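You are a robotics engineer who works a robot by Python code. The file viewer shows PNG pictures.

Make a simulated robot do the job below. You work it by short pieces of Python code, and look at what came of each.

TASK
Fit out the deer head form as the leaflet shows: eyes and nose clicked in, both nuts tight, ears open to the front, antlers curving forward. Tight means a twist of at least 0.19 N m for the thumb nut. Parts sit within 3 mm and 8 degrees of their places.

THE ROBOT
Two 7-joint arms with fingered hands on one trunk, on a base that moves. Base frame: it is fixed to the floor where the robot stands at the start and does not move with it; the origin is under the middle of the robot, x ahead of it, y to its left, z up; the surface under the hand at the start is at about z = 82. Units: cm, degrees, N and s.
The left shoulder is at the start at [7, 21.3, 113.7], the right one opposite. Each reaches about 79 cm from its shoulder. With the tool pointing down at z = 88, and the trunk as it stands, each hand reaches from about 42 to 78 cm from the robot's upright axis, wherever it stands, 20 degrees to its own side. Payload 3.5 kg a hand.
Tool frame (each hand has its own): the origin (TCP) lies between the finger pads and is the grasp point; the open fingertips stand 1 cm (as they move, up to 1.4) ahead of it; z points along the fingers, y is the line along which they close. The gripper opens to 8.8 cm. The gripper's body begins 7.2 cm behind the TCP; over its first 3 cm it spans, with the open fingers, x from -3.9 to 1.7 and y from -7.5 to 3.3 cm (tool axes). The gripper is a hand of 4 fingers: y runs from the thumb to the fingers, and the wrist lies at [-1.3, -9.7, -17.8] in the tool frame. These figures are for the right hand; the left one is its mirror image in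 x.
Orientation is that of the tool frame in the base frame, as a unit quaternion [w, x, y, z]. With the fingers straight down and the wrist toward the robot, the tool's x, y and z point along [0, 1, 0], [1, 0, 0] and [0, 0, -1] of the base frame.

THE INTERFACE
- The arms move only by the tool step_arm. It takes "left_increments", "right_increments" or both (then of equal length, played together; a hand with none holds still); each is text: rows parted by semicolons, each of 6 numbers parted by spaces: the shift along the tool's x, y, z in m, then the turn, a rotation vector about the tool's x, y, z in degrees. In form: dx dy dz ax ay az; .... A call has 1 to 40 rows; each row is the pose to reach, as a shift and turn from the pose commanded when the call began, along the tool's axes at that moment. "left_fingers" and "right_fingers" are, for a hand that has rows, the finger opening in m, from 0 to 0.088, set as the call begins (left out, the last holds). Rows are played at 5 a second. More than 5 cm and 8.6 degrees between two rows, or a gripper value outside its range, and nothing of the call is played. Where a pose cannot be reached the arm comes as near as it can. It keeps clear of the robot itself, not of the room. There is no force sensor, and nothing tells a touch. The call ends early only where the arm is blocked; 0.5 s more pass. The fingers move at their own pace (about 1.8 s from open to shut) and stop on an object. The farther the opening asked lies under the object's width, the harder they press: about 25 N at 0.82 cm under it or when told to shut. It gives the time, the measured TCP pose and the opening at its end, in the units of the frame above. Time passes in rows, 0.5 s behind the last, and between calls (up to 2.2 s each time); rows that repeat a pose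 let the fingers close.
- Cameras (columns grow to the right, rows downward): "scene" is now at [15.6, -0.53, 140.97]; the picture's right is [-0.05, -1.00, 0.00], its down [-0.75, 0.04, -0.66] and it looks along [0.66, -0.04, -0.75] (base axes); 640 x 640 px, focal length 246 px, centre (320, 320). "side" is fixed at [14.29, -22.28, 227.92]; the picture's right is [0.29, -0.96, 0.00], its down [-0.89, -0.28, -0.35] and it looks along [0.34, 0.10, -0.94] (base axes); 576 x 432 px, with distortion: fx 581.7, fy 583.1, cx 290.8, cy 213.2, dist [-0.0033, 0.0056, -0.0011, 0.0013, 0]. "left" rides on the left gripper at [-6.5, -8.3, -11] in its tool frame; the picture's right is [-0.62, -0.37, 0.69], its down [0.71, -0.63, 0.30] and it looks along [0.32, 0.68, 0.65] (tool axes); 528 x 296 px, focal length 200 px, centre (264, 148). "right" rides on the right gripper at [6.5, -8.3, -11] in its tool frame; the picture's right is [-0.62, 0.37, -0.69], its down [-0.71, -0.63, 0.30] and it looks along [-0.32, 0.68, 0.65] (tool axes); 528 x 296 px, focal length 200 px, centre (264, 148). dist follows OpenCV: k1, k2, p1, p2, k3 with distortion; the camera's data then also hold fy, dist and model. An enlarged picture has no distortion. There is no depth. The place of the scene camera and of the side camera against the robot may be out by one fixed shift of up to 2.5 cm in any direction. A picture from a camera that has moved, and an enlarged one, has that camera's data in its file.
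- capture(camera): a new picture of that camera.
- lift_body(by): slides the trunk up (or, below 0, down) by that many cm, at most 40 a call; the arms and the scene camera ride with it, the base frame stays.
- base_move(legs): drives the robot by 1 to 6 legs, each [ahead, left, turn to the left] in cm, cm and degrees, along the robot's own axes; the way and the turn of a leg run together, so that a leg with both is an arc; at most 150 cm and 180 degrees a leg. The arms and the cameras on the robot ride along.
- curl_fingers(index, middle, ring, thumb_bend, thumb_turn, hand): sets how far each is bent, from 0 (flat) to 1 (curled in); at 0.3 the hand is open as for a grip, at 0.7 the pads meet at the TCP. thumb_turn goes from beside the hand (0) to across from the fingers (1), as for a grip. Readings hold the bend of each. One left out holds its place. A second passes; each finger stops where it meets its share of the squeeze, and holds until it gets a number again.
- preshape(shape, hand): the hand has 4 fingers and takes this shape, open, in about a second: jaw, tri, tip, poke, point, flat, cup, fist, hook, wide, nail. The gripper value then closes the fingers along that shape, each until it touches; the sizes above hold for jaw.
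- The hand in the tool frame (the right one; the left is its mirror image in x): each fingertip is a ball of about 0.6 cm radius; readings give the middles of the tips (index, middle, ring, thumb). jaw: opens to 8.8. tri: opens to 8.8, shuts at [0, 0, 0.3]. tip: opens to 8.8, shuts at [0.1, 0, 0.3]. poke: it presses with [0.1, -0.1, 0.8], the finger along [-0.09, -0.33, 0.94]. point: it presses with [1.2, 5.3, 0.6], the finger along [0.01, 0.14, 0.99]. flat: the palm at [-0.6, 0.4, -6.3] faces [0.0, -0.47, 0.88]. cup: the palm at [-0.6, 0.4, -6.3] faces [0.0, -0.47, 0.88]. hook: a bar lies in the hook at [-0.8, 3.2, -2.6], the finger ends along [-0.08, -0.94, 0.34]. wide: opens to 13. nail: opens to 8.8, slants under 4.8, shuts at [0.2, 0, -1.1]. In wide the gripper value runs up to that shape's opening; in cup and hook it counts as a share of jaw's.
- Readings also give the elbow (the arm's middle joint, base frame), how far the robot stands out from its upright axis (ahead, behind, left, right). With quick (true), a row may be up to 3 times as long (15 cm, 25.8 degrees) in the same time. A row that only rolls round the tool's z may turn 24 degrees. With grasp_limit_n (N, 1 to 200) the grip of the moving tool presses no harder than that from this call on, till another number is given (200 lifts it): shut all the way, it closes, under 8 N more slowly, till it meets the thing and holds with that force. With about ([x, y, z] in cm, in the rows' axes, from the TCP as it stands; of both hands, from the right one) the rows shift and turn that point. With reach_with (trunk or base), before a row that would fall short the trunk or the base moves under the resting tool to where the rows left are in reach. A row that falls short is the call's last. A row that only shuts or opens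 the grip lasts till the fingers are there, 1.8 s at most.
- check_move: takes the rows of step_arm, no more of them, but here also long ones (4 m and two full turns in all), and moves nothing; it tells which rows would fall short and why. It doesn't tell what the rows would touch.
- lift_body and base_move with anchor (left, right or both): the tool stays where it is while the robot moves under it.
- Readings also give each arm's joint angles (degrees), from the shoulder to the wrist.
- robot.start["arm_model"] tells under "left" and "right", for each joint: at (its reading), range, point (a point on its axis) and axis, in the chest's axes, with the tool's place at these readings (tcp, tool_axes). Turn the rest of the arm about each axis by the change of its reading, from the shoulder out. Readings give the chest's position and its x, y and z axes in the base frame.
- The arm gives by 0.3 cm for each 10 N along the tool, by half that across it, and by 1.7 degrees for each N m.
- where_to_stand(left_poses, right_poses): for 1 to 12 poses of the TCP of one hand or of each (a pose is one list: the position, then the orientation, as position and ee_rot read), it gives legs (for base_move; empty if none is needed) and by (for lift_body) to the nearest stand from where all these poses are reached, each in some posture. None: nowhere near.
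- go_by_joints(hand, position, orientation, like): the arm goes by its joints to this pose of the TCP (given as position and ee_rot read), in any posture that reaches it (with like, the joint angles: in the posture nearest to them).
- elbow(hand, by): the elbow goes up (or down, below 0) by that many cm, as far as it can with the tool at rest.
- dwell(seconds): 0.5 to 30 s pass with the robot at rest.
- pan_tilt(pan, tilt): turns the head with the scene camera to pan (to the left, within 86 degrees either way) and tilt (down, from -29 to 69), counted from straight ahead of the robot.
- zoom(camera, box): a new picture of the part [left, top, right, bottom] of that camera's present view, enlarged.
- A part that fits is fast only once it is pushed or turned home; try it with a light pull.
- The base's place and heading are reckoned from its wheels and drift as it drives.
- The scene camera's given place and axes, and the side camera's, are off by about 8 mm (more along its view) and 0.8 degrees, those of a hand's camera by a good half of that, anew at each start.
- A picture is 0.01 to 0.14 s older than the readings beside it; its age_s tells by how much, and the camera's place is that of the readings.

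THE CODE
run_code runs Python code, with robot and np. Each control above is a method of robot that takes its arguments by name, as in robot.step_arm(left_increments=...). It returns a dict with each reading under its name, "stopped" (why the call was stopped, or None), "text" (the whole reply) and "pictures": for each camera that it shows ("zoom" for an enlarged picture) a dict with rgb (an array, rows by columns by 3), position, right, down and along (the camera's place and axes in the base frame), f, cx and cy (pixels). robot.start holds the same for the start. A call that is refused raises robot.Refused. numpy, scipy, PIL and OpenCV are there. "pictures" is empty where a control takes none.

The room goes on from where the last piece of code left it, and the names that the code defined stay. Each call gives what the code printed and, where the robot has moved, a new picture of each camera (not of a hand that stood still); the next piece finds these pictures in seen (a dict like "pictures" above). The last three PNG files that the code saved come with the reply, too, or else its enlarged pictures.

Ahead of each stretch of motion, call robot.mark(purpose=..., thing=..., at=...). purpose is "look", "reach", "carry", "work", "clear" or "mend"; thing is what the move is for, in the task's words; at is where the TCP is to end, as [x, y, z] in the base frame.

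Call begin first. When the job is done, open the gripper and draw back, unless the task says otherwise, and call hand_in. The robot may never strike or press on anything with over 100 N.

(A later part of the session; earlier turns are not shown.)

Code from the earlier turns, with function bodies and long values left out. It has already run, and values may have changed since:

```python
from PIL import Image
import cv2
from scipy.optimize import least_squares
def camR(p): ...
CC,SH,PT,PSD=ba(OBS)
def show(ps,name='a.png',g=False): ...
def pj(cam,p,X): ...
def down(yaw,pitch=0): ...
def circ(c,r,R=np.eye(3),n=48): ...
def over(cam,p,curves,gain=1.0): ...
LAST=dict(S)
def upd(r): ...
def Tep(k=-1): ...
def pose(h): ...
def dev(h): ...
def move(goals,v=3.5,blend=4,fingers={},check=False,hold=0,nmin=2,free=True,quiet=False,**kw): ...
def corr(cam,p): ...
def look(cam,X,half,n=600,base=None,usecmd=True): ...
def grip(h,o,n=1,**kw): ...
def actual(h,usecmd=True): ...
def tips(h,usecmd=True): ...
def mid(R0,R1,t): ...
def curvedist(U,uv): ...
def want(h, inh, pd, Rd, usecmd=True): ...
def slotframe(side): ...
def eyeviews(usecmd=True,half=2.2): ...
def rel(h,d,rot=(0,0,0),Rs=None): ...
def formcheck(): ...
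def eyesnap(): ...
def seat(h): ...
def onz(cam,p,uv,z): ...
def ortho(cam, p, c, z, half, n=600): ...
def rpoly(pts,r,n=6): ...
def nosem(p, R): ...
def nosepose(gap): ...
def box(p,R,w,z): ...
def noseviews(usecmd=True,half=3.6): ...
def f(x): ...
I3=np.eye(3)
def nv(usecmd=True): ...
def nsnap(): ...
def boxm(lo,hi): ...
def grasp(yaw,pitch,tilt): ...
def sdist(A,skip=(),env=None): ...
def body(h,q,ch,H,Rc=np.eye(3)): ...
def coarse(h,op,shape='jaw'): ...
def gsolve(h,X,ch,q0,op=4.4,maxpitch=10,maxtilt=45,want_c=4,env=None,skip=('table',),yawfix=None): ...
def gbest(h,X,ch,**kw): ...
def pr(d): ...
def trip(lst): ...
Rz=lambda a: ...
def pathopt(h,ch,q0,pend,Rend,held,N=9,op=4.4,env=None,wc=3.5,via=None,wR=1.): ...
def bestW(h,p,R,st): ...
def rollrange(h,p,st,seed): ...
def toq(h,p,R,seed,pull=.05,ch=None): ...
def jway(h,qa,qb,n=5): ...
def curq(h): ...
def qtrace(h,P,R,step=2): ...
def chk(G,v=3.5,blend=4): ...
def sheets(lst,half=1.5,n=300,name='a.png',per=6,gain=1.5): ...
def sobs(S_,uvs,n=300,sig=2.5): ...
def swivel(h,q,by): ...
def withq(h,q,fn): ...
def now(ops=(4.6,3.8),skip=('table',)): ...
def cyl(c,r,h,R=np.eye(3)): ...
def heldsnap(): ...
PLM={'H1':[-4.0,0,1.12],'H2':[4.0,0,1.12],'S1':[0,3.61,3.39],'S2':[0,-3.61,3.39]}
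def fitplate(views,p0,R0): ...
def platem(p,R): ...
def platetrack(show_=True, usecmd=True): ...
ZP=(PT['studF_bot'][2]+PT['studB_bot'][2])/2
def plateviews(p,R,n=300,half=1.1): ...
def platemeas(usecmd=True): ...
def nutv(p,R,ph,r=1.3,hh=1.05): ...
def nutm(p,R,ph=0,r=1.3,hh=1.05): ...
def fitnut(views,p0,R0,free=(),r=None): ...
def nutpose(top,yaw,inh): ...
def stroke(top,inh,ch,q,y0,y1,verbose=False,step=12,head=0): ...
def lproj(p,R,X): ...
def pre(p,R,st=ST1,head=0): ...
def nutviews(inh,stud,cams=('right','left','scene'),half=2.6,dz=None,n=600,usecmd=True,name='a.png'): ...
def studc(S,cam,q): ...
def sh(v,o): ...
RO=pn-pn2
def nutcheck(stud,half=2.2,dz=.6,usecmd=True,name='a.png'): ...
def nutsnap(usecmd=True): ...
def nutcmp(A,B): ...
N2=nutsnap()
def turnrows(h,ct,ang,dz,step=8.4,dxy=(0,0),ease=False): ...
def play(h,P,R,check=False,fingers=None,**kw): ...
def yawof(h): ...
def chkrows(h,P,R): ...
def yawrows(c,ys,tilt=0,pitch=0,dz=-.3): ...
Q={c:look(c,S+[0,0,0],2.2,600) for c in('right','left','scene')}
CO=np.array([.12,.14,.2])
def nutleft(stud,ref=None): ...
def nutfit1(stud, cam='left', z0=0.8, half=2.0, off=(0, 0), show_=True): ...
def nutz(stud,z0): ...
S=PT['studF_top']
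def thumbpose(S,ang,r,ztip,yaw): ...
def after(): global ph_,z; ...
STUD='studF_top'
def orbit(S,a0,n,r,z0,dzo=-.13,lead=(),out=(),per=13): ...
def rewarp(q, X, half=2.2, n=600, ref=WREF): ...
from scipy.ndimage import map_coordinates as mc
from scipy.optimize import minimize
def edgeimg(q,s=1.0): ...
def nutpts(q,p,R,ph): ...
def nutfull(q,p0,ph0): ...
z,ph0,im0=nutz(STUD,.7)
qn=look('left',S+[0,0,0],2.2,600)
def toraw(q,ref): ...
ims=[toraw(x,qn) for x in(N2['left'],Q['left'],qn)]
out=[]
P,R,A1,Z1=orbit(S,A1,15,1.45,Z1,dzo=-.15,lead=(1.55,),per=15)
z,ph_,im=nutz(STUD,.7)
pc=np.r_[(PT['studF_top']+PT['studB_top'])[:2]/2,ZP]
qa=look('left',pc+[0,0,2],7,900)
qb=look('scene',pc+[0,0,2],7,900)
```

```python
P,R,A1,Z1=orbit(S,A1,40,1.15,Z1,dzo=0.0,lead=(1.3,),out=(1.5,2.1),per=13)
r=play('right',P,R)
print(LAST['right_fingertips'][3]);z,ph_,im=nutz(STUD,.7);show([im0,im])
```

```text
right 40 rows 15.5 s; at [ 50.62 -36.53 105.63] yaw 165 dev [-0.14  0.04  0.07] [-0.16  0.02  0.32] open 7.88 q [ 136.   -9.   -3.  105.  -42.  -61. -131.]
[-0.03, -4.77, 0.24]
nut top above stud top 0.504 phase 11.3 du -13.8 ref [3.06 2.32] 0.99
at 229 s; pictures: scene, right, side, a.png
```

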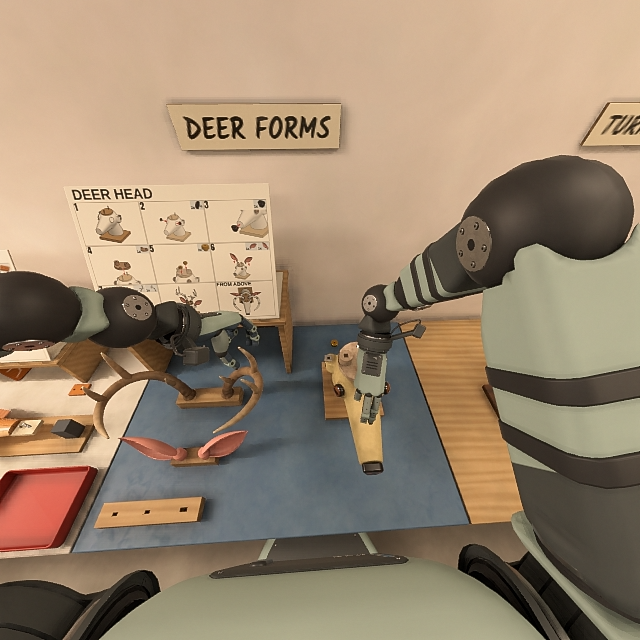

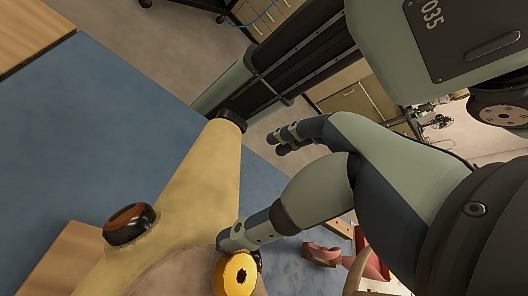

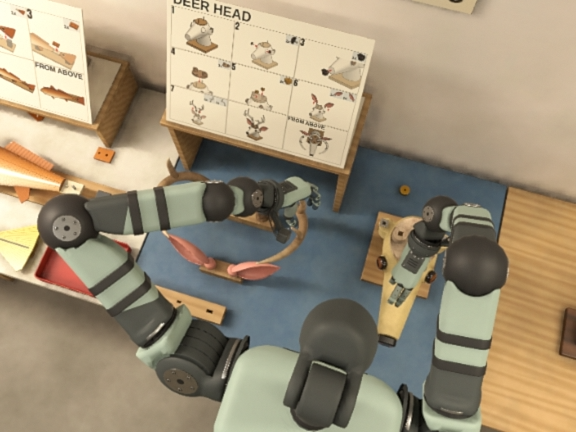

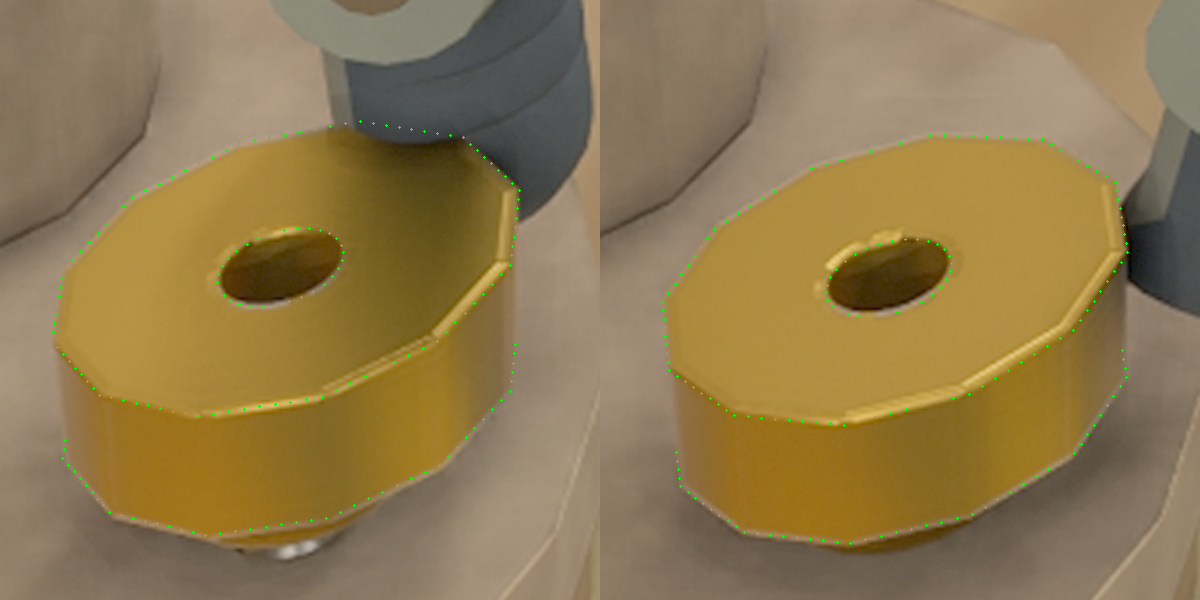

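```python
P,R,A1,Z1=orbit(S,A1,39,1.33,S[2]+.18,dzo=-.05,lead=(1.7,1.45),out=(1.55,2.1),per=13)
r=play('right',P,R)
print(LAST['right_fingertips'][3]);z,ph_,im=nutz(STUD,.6);show([im0,im])
```

```text
right 39 rows 8.4 s; at [ 50.62 -36.53 105.82] yaw 165 dev [-0.07 -0.01 -0.1 ] [-0.16  0.02  0.32] open 7.95 q [ 136.   -9.   -3.  105.  -42.  -61. -131.]
[0.14, -4.8, 0.21]
nut top above stud top 0.39 phase 14.2 du -13.3 ref [2.68 1.88] 0.99
at 237 s; pictures: scene, side, a.png
```

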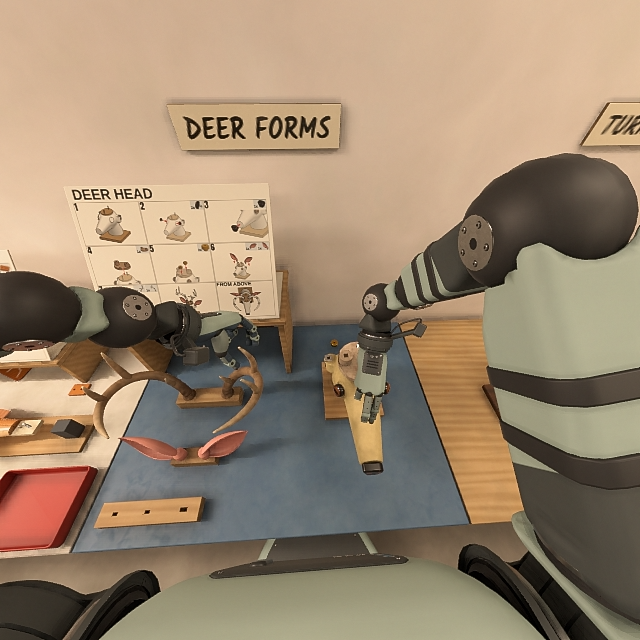

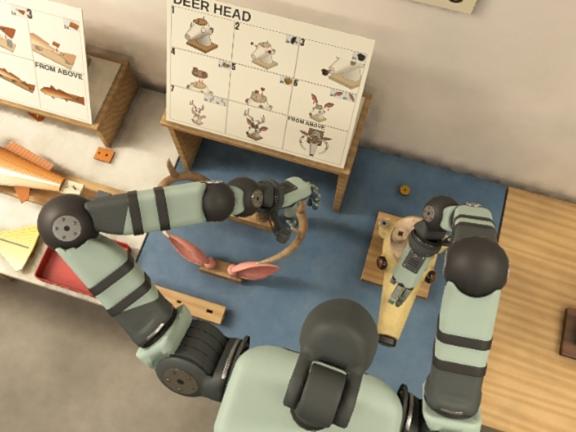

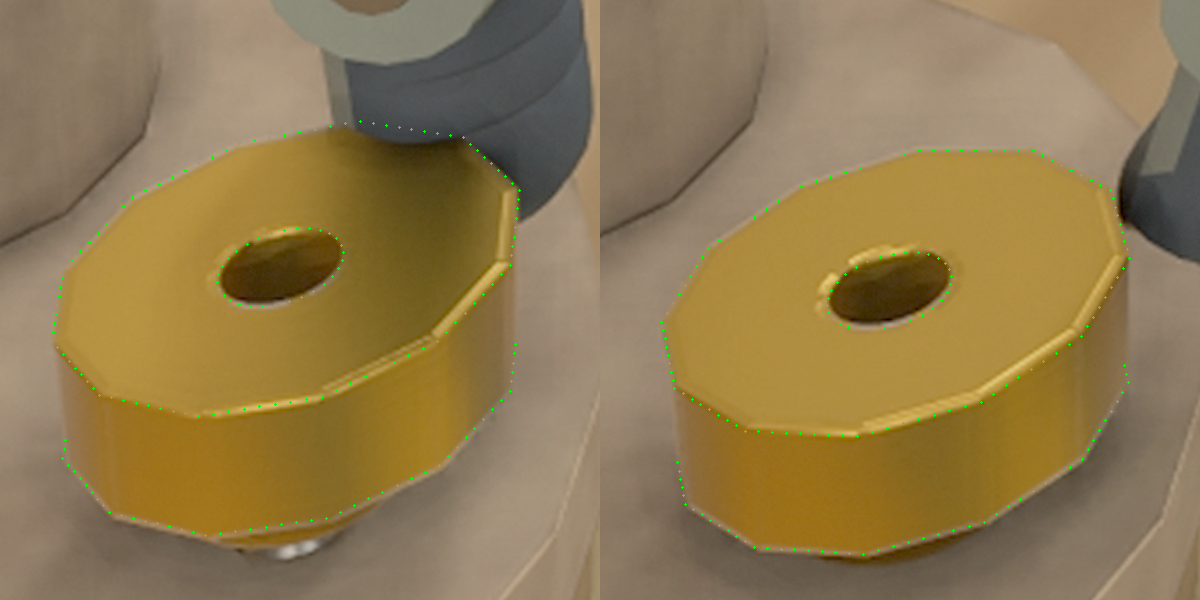

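```python
P,R,A1,Z1=orbit(S,A1,40,1.3,S[2]-.05,dzo=-.04,lead=(1.55,),out=(2.1,),per=10)
r=play('right',P,R)
print(LAST['right_fingertips'][3]);z,ph_,im=nutz(STUD,.5);show([im0,im,over('right',look('right',S+[0,0,-.3],2.2,600),[],1.6)])
```

```text
right 40 rows 9.1 s; at [ 50.62 -36.53 105.58] yaw 165 dev [-0.12  0.05  0.02] [-0.16  0.02  0.32] open 8.3 q [ 136.  -10.   -3.  105.  -42.  -61. -130.]
[0.07, -4.93, 0.18]
nut top above stud top 0.358 phase 11.1 du -10.4 ref [3.1  3.42] 0.99
at 246 s; pictures: scene, right, side, a.png
```

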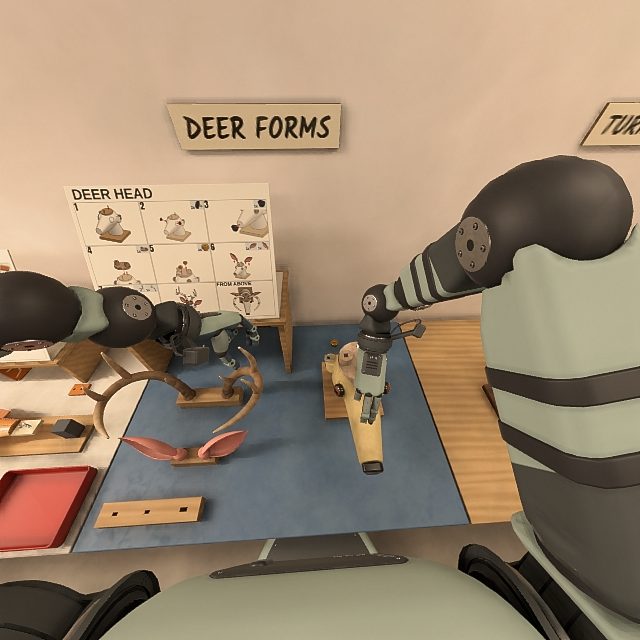

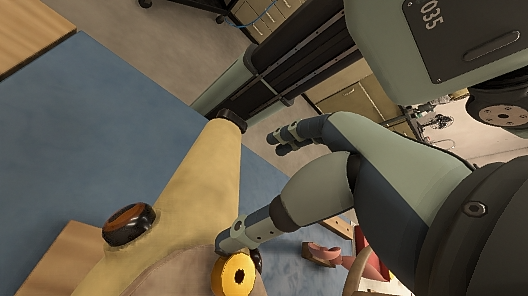

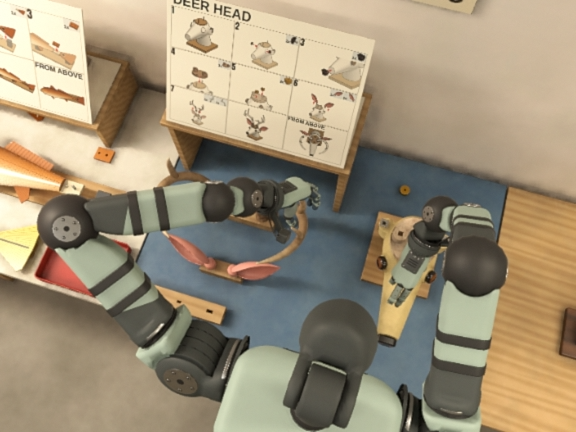

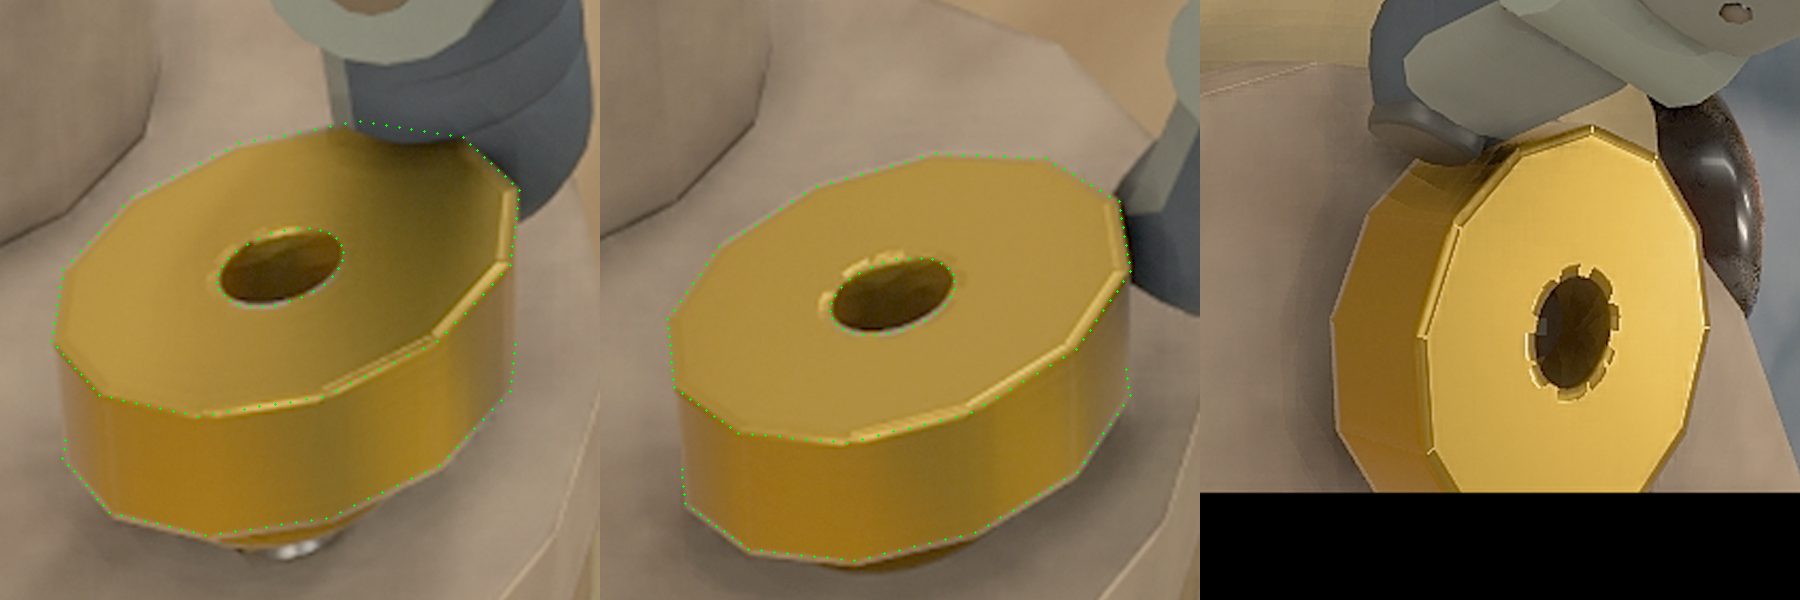

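```python
p0,R0=pose('right');pg=S+CO+[0,0,z-.26];YG=186
G={'right':[(p0+[.3,0,1.7],down(168)),(pg+[-.3,0,1.7],down(YG-3)),(pg,down(YG))]}
out=chk(G,v=2.2,blend=1)
print(chkrows('right',np.vstack([out['right'][0]]+[pg]*15),np.concatenate([out['right'][1],[down(YG-12*k) for k in range(1,16)]])))
r=move(G,v=2.2,blend=1,fingers={'right':3.5},free=False)
print(LAST['right_fingertips'],tips('right')-S)
qq=look('right',S+[0,0,0],2.6,600);pa,Ra=actual('right')
show([over('right',qq,nutm(S+[0,0,z],I3,ph_)+[circ(t,.6) for t in tips('right')[[0,1,3]]],1.7),over('left',look('left',S+[0,0,0],3,600),[circ(t,.6) for t in tips('right')[[0,1,3]]],1.7)])
```

```text
6 rows: every row is in reach
every row is in reach
right 6 rows; at [ 56.81 -36.45 105.64] dev(tool) [-0.11 -0.03  0.05] [-0.25  0.07  0.2 ] open 3.42
[[0.67, 2.34, 0.33], [-0.84, 2.23, 0.41], [-2.11, -0.64, -4.64], [-0.02, -2.47, 0.21]] [[-2.17 -0.68 -0.06]
 [-2.21  0.83 -0.14]
 [ 0.54  2.4   4.89]
 [ 2.55  0.49  0.03]]
at 248 s; pictures: scene, right, side, a.png
```

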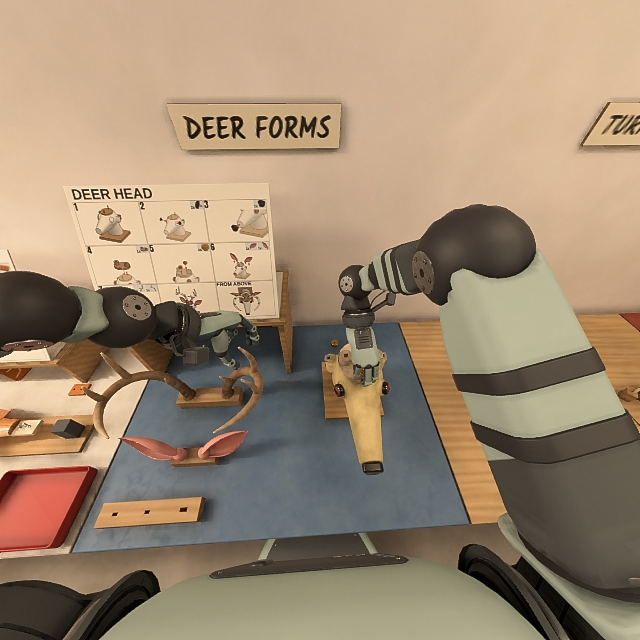

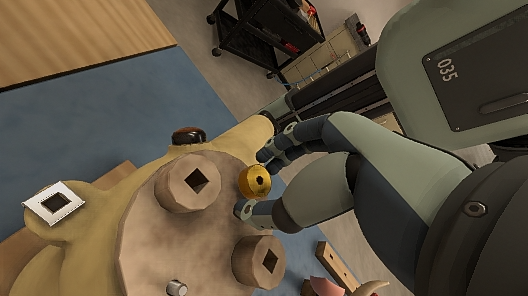

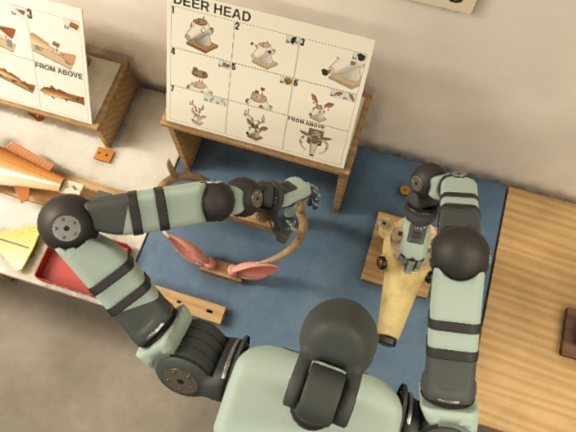

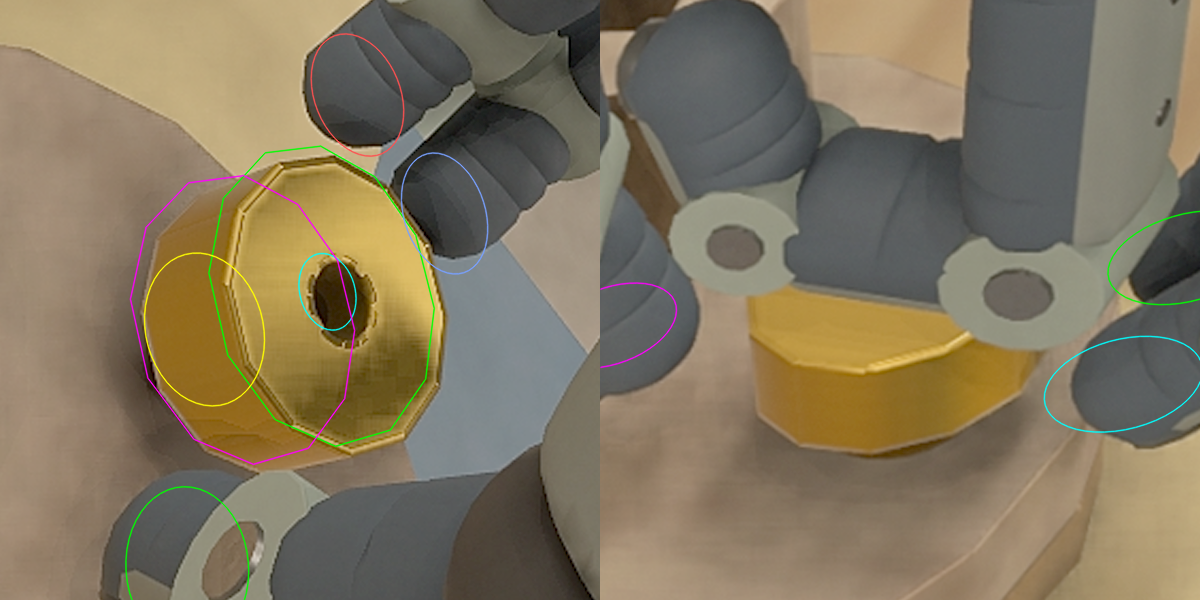

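```python
def rstate(stud,z0=.36):
    S=PT[stud];q=look('right',S+[0,0,0],2.4,600);c=corr('right',q)['position']
    best_=None
    for ph0 in(0,10,20):
        x=np.array([0,0,ph0],float)
        for s in(8,3,1):
            E=edgeimg(q,s);f=lambda x:-mc(E,(nutpts(q,S+[0,0,z0],I3,x[2])+x[:2]).T[::-1],order=1).mean()
            o=minimize(f,x if s!=8 else x+[15,10,0],method='Nelder-Mead',options=dict(initial_simplex=(x if s!=8 else x+[10,5,0])+np.vstack([np.zeros(3),np.diag([6,6,3])])));x=o.x
        if best_ is None or o.fun<best_.fun: best_=o
    x=best_.x;im=over('right',q,[],1.6)
    for u,v in nutpts(q,S+[0,0,z0],I3,x[2])+x[:2]: cv2.circle(im,(int(u),int(v)),1,(0,255,0),-1)
    print('yaw',round(yawof('right'),1),'nut phase',round(x[2]%30,1),'off',x[:2],'dev',dev('right'),'tips',[LAST['right_fingertips'][i] for i in(0,1,3)]);return im
i0=rstate(STUD)
r=grip('right',0,n=4,grasp_limit_n=25);i1=rstate(STUD)
P,R=turnrows('right',[0,0,0],-24,0,8);r=play('right',P,R);i2=rstate(STUD);show([i0,i1,i2])
```

```text
yaw -174.0 nut phase 11.9 off [15.1  9.3] dev (array([-0.11, -0.03,  0.05]), array([-0.25,  0.07,  0.2 ])) tips [[0.67, 2.34, 0.33], [-0.84, 2.23, 0.41], [-0.02, -2.47, 0.21]]
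right open 1.62 tips [[0.84, 1.47, 0.27], [-0.94, 1.2, 0.34], [-2.07, -0.63, -5.19], [-0.11, -1.61, 0.26]] dev [-0.24  0.03  0.12] [-0.32 -0.02  0.2 ] None
yaw -174.0 nut phase 10.4 off [12.68 11.45] dev (array([-0.24,  0.03,  0.12]), array([-0.32, -0.02,  0.2 ])) tips [[0.84, 1.47, 0.27], [-0.94, 1.2, 0.34], [-0.11, -1.61, 0.26]]
right 3 rows 1.1 s; at [ 56.81 -36.45 105.64] yaw 162 dev [-0.51  0.14  0.03] [-0.25 -0.04 -0.14] open 1.46 q [ 127.   -2.    3.   87.  -40.  -71. -124.]
yaw 162.0 nut phase 18.8 off [  8.75 -10.54] dev (array([-0.51,  0.14,  0.03]), array([-0.25, -0.04, -0.14])) tips [[0.61, 1.58, 0.26], [-0.63, 1.04, 0.32], [0.07, -1.52, 0.19]]
at 251 s; pictures: scene, right, side, a.png
```

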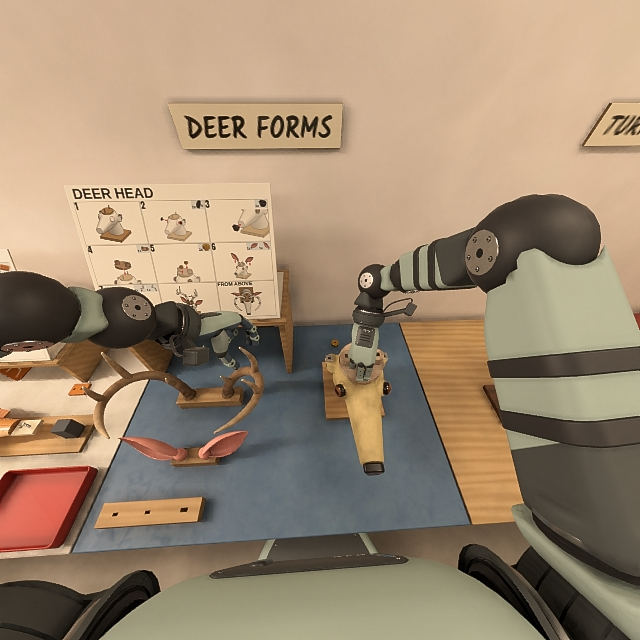

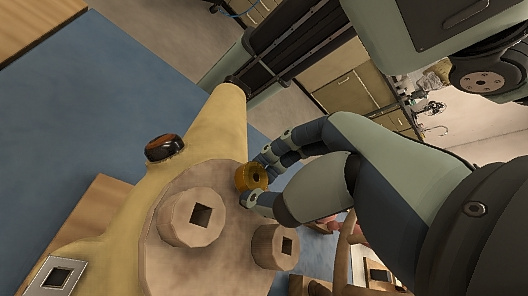

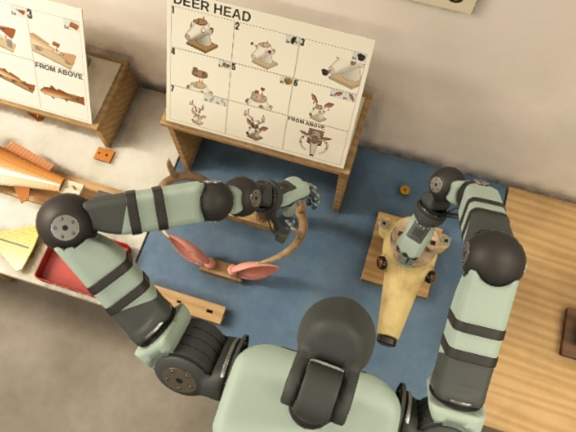

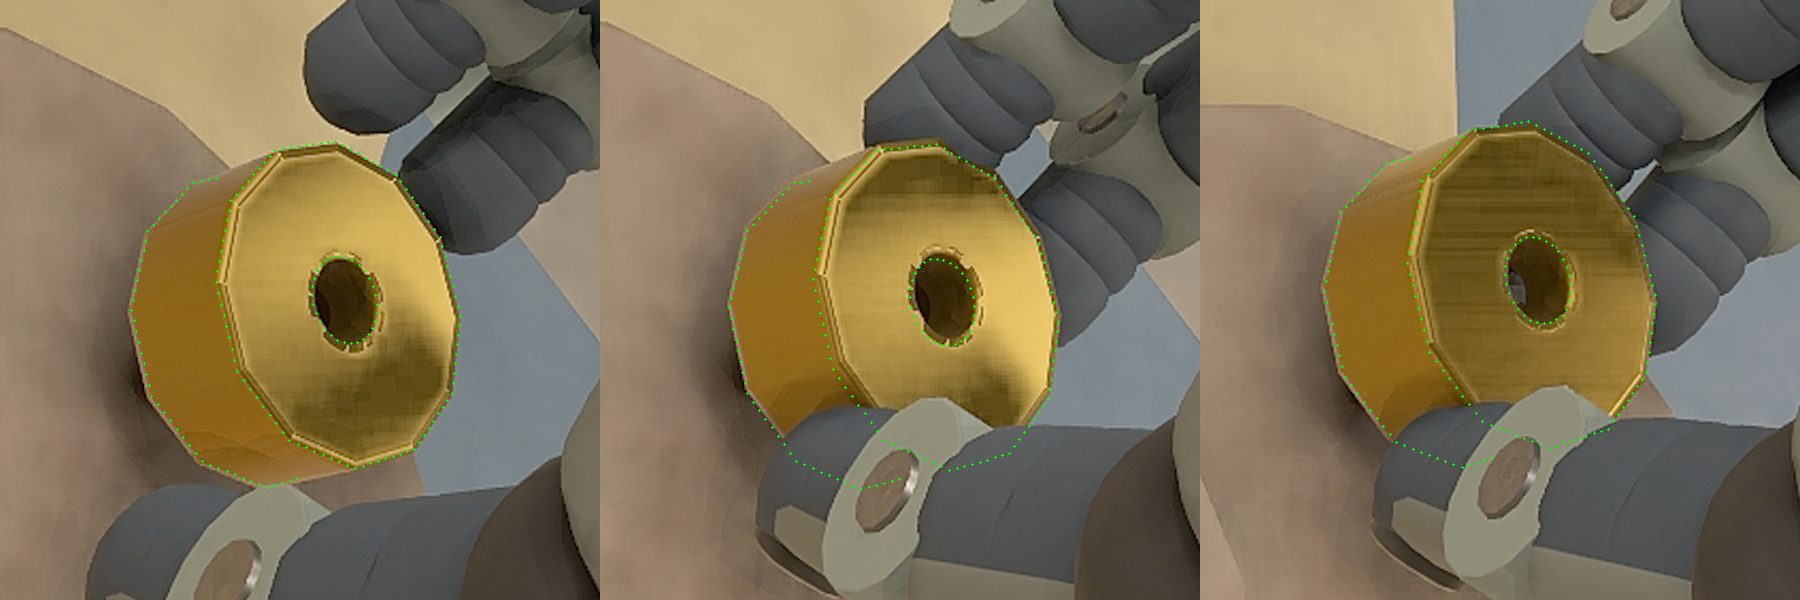

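```python
def nutintool(stud,z0=.36):
    S=PT[stud];q=look('right',S+[0,0,0],2.4,600);best_=None
    for ph0 in(0,10,20):
        x=np.array([10,0,ph0],float)
        for s in(10,4,1):
            E=edgeimg(q,s);f=lambda x:-mc(E,(nutpts(q,S+[0,0,z0],I3,x[2])+x[:2]).T[::-1],order=1).mean()
            o=minimize(f,x,method='Nelder-Mead',options=dict(initial_simplex=x+np.vstack([np.zeros(3),np.diag([6,6,3])])));x=o.x
        if best_ is None or o.fun<best_.fun: best_=o
    x=best_.x;uv=pj('right',q,S+[0,0,z0])[0]+x[:2];pa,Ra=actual('right');X=onz('right',q,uv,S[2]+z0+RO[2])
    return Ra.T@(X-pa),x[2]%30
print(nutintool(STUD))
r=upd(robot.capture(camera='right'));print(dev('right'),LAST['time'],LAST['chest position'],LAST.get('chest axes'),[k for k in LAST])
print(actual('right')[0],actual('right',False)[0],pose('right')[0])
show([over('right',look('right',pose('right')[0],4,700),[],1.6),over('left',look('left',S,4,700),[],1.6)])
```

```text
(array([ 0.5 , -0.01, -0.19]), np.float64(16.140379219941316))
(array([-0.51,  0.14,  0.03]), array([-0.25, -0.04, -0.14])) 251.2 [14.0, -23.51, 127.08] [[1.0, 0.0067, -0.0038], [-0.0067, 1.0, -0.0032], [0.0038, 0.0032, 1.0]] ['stopped', 'text', 'time', 'left_position', 'left_ee_rot', 'left_opening', 'left_shape', 'left_bend', 'left_fingertips', 'left_joint angles', 'left_elbow', 'right_position', 'right_ee_rot', 'right_opening', 'right_shape', 'right_bend', 'right_fingertips', 'right_joint angles', 'right_elbow', 'trunk travel left (down, up)', 'robot x, y, heading', 'stands out', 'chest position', 'chest axes', 'head pan, tilt', 'pictures', 'arm_model', "left joints allow a turn about the tool's z of", "right joints allow a turn about the tool's z of", 'taken']
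[ 56.81 -36.12 105.58] [ 56.8  -35.92 105.55] [ 56.81 -36.45 105.64]
at 251 s; pictures: a.png
```

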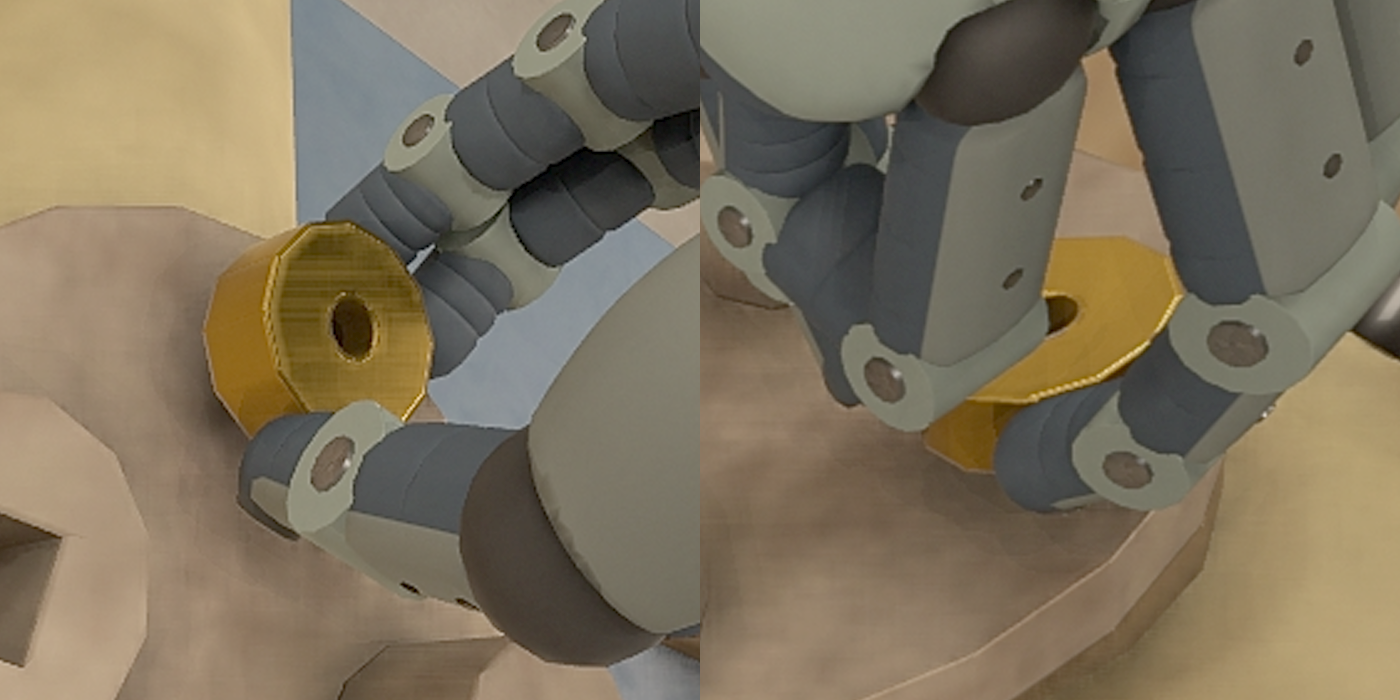

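```python
def nstate(stud,z0=.36):
    t,ph=nutintool(stud,z0);d=dev('right')
    print('yaw',round(yawof('right'),1),'phase',round(ph,1),'phase-yaw',round((ph-yawof('right'))%30,1),'nut in tool',t,'dev',d[0],d[1],'tips',[LAST['right_fingertips'][i] for i in(0,1,3)],'chest',LAST['chest position'])
    return over('right',look('right',pose('right')[0],2.6,450),[],1.6)
i0=nstate(STUD)
p0,R0=pose('right');c=np.array([-.04,-.26,0])
P=np.array([p0+c*k for k in(.6,1,1,1)]);R=np.array([Rz(-8*k)@R0 for k in(1,2,3,4)])
r=play('right',P,R);i1=nstate(STUD);show([i0,i1])
```

```text
yaw 162.0 phase 16.1 phase-yaw 4.1 nut in tool [ 0.5  -0.01 -0.19] dev [-0.51  0.14  0.03] [-0.25 -0.04 -0.14] tips [[0.61, 1.58, 0.26], [-0.63, 1.04, 0.32], [0.07, -1.52, 0.19]] chest [14.0, -23.51, 127.08]
right 4 rows 1.3 s; at [ 56.77 -36.71 105.64] yaw 130 dev [-0.58  0.15  0.03] [-0.2  -0.44 -0.04] open 1.38 q [ 131.    8.    4.   97.  -34.  -55. -107.]
yaw 130.0 phase 0.2 phase-yaw 20.2 nut in tool [ 0.31  0.06 -0.2 ] dev [-0.58  0.15  0.03] [-0.2  -0.44 -0.04] tips [[0.65, 1.56, 0.32], [-1.26, 0.57, 0.09], [-0.49, -1.25, 0.15]] chest [14.24, -23.62, 127.06]
at 252 s; pictures: scene, right, side, a.png
```

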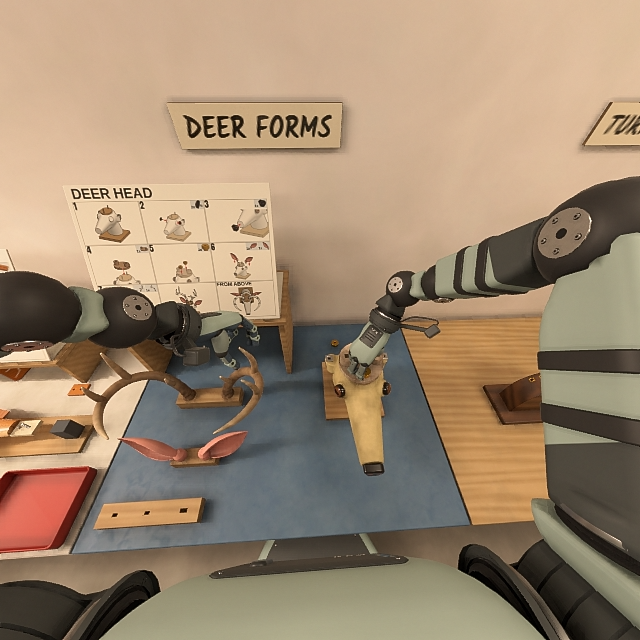

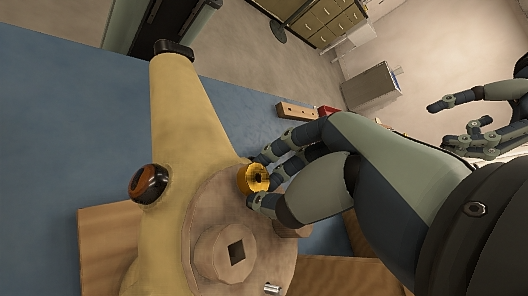

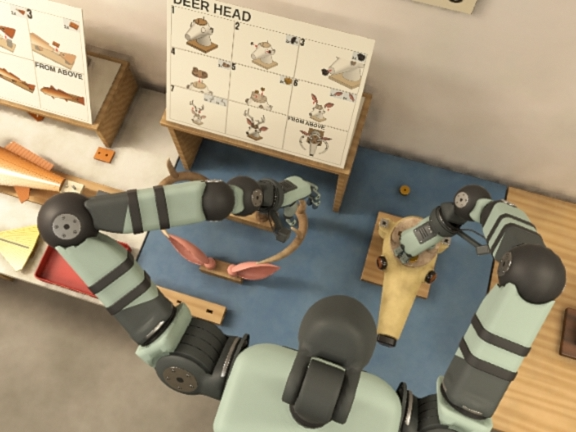

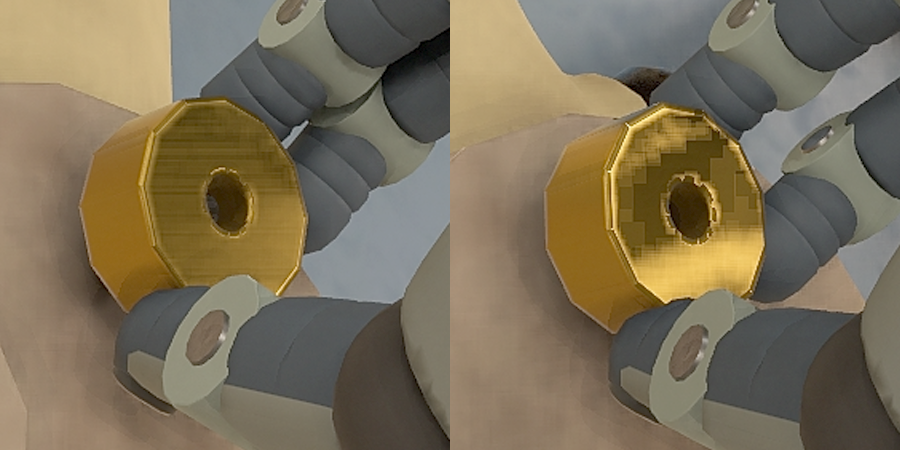

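```python
def camsnap(cam='right',k=4):
    base=robot.capture(camera=cam)['pictures'][cam];H,W=base['rgb'].shape[:2];out=[]
    for i in range(k):
        for j in range(k):
            out.append(robot.zoom(camera=cam,box=[W*i/k,H*j/k,W*(i+1)/k,H*(j+1)/k])['pictures']['zoom'])
    return out
def camdelta(A,B,h='right',verbose=False):
    # motion of the hand between two snapshots, from the room's features; depth from the level they lie on (floor, table, or form)
    pa,Ra=pose(h);rows=[];b=[]
    for qa,qb in zip(A,B):
        ga=cv2.cvtColor(qa['rgb'],cv2.COLOR_RGB2GRAY);gb=cv2.cvtColor(qb['rgb'],cv2.COLOR_RGB2GRAY);ga=cv2.GaussianBlur(ga,(0,0),1.2);gb=cv2.GaussianBlur(gb,(0,0),1.2)
        c=cv2.goodFeaturesToTrack(ga,25,.08,25,blockSize=9)
        if c is None: continue
        n,st,er=cv2.calcOpticalFlowPyrLK(ga,gb,c,None,winSize=(41,41),maxLevel=3);ev=cv2.cornerMinEigenVal(ga,15)
        Rc=camR(qa);Rt,t=Tep();Rc=Rt@Rc;pos=Rt@np.array(qa['position'])+t
        for (u,v),(u2,v2),s,e in zip(c[:,0],n[:,0],st[:,0],er[:,0]):
            if not s or e>5 or ev[int(v),int(u)]<3e-5: continue
            x=np.array([(u-qa['cx'])/qa['f'],(v-qa['cy'])/qa['f'],1]);d=Rc@x
            U,V=264+200*x[0],148+200*x[1]
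            if U>235 and V>105: continue
            dep=None
            for zl,ok in((104,lambda X:np.hypot(X[0]-60.7,X[1]+36.6)<6),(95,lambda X:36<X[0]<70 and abs(X[1]+36.6)<7),(82,lambda X:29.6<X[0]<92),(20,lambda X:True)):
                if d[2]<-.02:
                    k=(zl-pos[2])/d[2]
                    if ok(pos+k*d): dep=min(k,400);break
            if dep is None: dep=400
            X=pos+dep*d;Jp=np.array([[1,0,-x[0]],[0,1,-x[1]]])/dep@Rc.T;r=X-pa
            sk=np.array([[0,-r[2],r[1]],[r[2],0,-r[0]],[-r[1],r[0],0]]);rows.append(np.c_[-Jp@Ra,Jp@sk@Ra]);b.append(np.array([u2-u,v2-v])/qa['f'])
    A_=np.vstack(rows);b=np.concatenate(b);s=least_squares(lambda x:(A_@x-b)*1000,np.zeros(6),loss='cauchy',f_scale=.4)
    print('features',len(rows),'median res (mrad)',round(np.median(np.abs(s.fun)),2),'shift(tool)',np.round(s.x[:3],3).tolist(),'turn(tool)',np.round(np.degrees(s.x[3:]),3).tolist());return s.x
CA=camsnap();print(LAST['right_ee_rot'],LAST['right_position'],LAST['right_bend'])
r=grip('right',3.3,n=1,grasp_limit_n=12)
CB=camsnap();print(LAST['right_ee_rot'],LAST['right_position'],LAST['right_bend']);camdelta(CB,CA)
i1=nstate(STUD);z,ph_,im=nutz(STUD,.5);show([cv2.resize(i1,(600,600)),im])
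```

```text
[0.003, -0.344, 0.939, 0.003] [56.73, -35.8, 105.61] [0.61, 0.7, 1.0, 0.62, 1.0]
right open 3.39 tips [[0.83, 2.32, 0.31], [-0.77, 2.35, 0.32], [-2.12, -0.56, -4.78], [-0.13, -2.3, 0.29]] dev [-0.05  0.07  0.05] [-0.15  0.07  0.07] None
[-0.001, -0.343, 0.939, 0.001] [56.38, -36.2, 105.59] [0.55, 0.55, 0.95, 0.55, 1.0]
features 37 median res (mrad) 0.28 shift(tool) [-0.568, 0.06, -0.074] turn(tool) [-0.019, -0.436, -0.186]
yaw 130.0 phase 14.4 phase-yaw 4.4 nut in tool [-0.19  0.24 -0.18] dev [-0.05  0.07  0.05] [-0.15  0.07  0.07] tips [[0.83, 2.32, 0.31], [-0.77, 2.35, 0.32], [-0.13, -2.3, 0.29]] chest [14.01, -23.84, 127.06]
nut top above stud top 0.36 phase 18.1 du -12.7 ref [ 7.72 13.93] 0.99
at 254 s; pictures: scene, right, side, a.png
```

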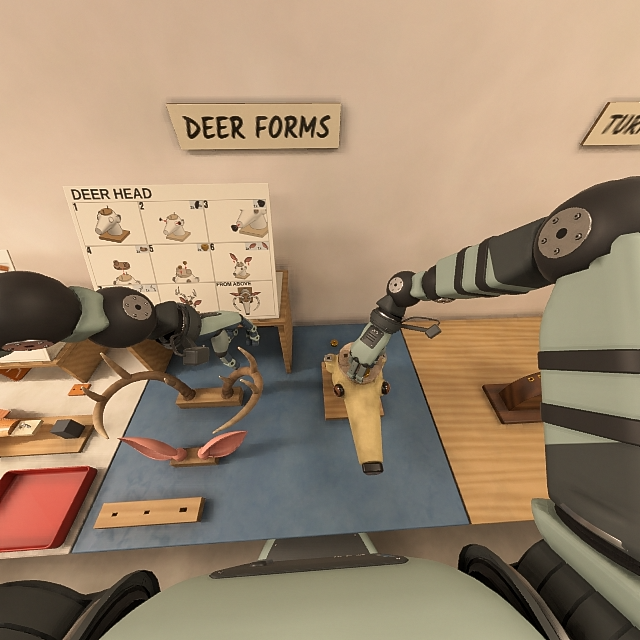

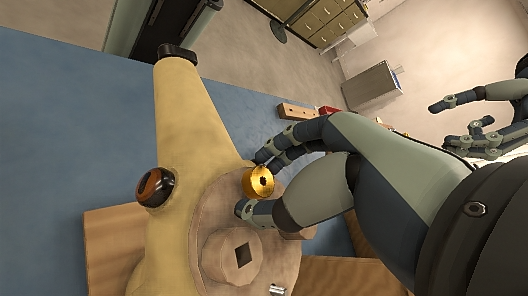

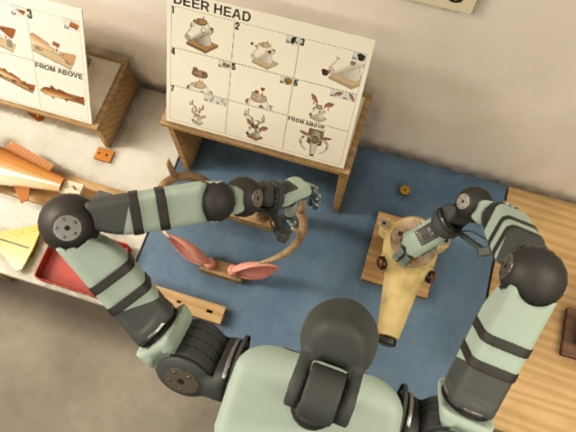

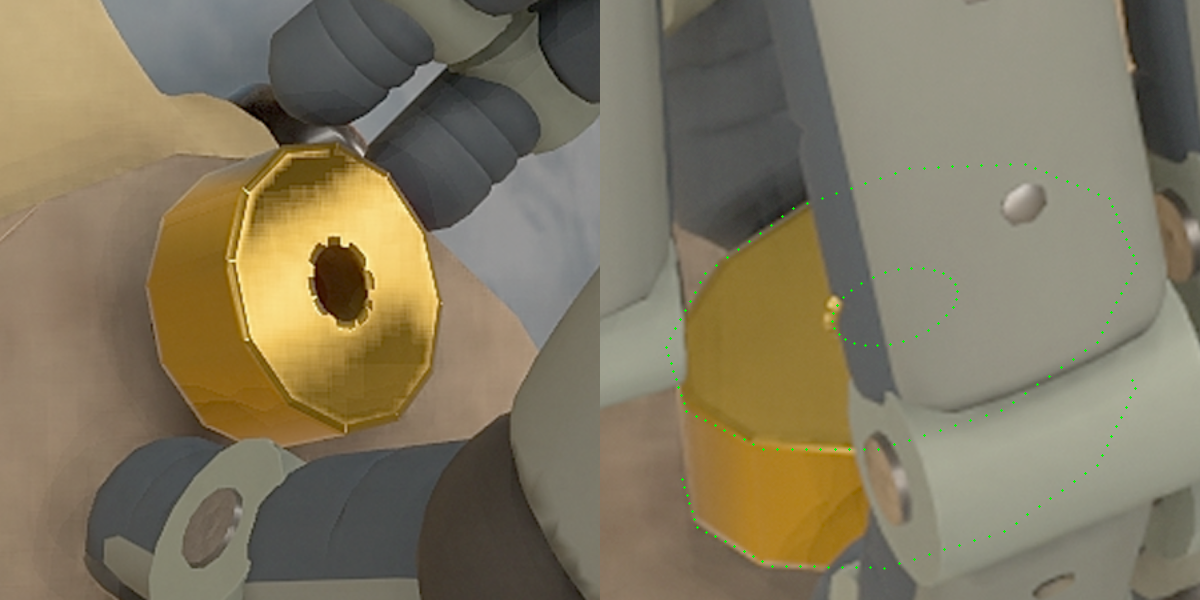

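```python
robot.mark(purpose="work",thing="thumb nut",at=[56.7,-36.6,105.5])
p0,R0=pose('right');pg=S+CO+[0,0,.36-.30];YG=186
up=pg+[0,0,2.3]
P=[p0+[0,.1,1.3],up,up,up];R=[down(134),down(142),down(162),down(178)]
r=play('right',np.array(P),np.array(R))
r=upd(robot.preshape(shape='tip',hand='right'));print(LAST['right_fingertips'],LAST['right_opening'])
P=[up,up,up,up-[0,0,.5],up-[0,0,1.3],pg+[0,0,.3],pg];R=[down(y) for y in(179.5,181,182.5,184,185,186,186)]
r=play('right',np.array(P),np.array(R),fingers=3.4)
i1=nstate(STUD);show([i1,over('left',look('left',S+[0,0,0],3,450),[],1.7)])
```

```text
right 4 rows 1.4 s; at [ 56.81 -36.45 107.91] yaw 178 dev [-0.01  0.03  0.08] [-0.24 -0.08 -0.02] open 3.42 q [ 129.   -7.   -0.   84.  -47.  -78. -130.]
[[0.16, 4.87, 0.16], [-0.67, -0.28, -3.64], [-2.12, -0.56, -4.78], [-0.01, -5.11, 0.1]] 7.85
right 7 rows 2.2 s; at [ 56.81 -36.45 105.61] yaw -174 dev [-0.09 -0.04  0.06] [-0.25  0.07  0.53] open 3.36 q [ 126.  -13.   -4.   83.  -49.  -76. -136.]
yaw -174.0 phase 14.0 phase-yaw 8.0 nut in tool [ 0.03  0.13 -0.2 ] dev [-0.09 -0.04  0.06] [-0.25  0.07  0.53] tips [[-0.08, 2.22, 0.32], [-0.68, -0.35, -4.01], [-0.01, -2.38, 0.33]] chest [14.0, -23.76, 127.08]
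at 258 s; pictures: scene, right, side, a.png
```

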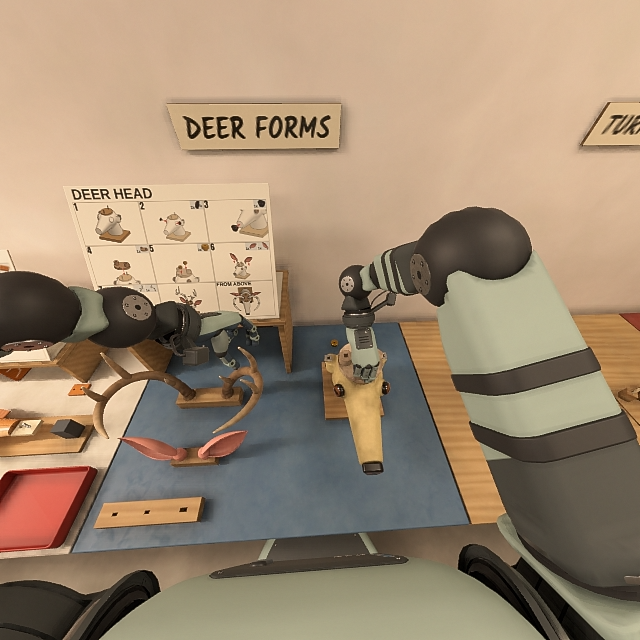

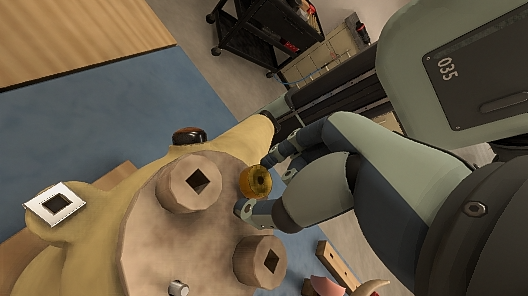

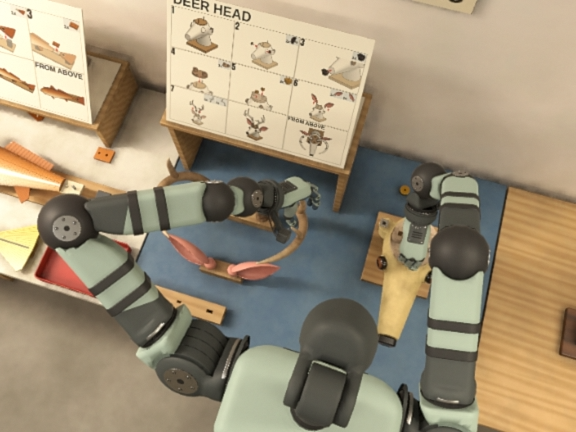

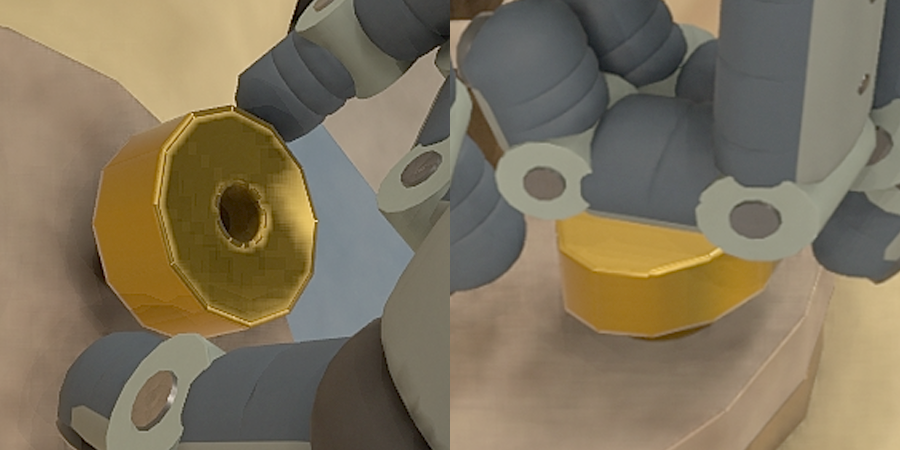

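```python
def tipdef():
    t=LAST['right_fingertips'];return t[0][0]-t[3][0]
r=grip('right',0,n=4,grasp_limit_n=14);ims=[nstate(STUD)];d0=tipdef()
for k in range(5):
    P,R=turnrows('right',[0,0,0],-24,-.005,8);r=play('right',P,R);ims.append(nstate(STUD))
    if r['stopped'] or tipdef()-d0>.3: break
show(ims[-4:])
```

```text
right open 2.24 tips [[-0.01, 1.62, 0.31], [-0.68, -0.25, -4.82], [-2.13, -0.65, -5.32], [-0.05, -1.64, 0.17]] dev [-0.11 -0.07  0.08] [-0.25  0.07  0.53] None
yaw -174.0 phase 14.5 phase-yaw 8.5 nut in tool [ 0.03  0.09 -0.21] dev [-0.11 -0.07  0.08] [-0.25  0.07  0.53] tips [[-0.01, 1.62, 0.31], [-0.68, -0.25, -4.82], [-0.05, -1.64, 0.17]] chest [14.06, -23.79, 127.09]
right 3 rows 1.1 s; at [ 56.81 -36.45 105.6 ] yaw 162 dev [ 0.13 -0.02  0.07] [-0.48  0.08  0.18] open 2.15 q [ 127.   -2.    1.   87.  -44.  -71. -122.]
yaw 162.0 phase 3.8 phase-yaw 21.8 nut in tool [-0.1   0.07 -0.22] dev [ 0.13 -0.02  0.07] [-0.48  0.08  0.18] tips [[0.07, 1.5, 0.21], [-0.69, -0.23, -4.98], [-0.3, -1.56, 0.16]] chest [13.9, -23.84, 127.09]
at 262 s; pictures: scene, right, side, a.png
```

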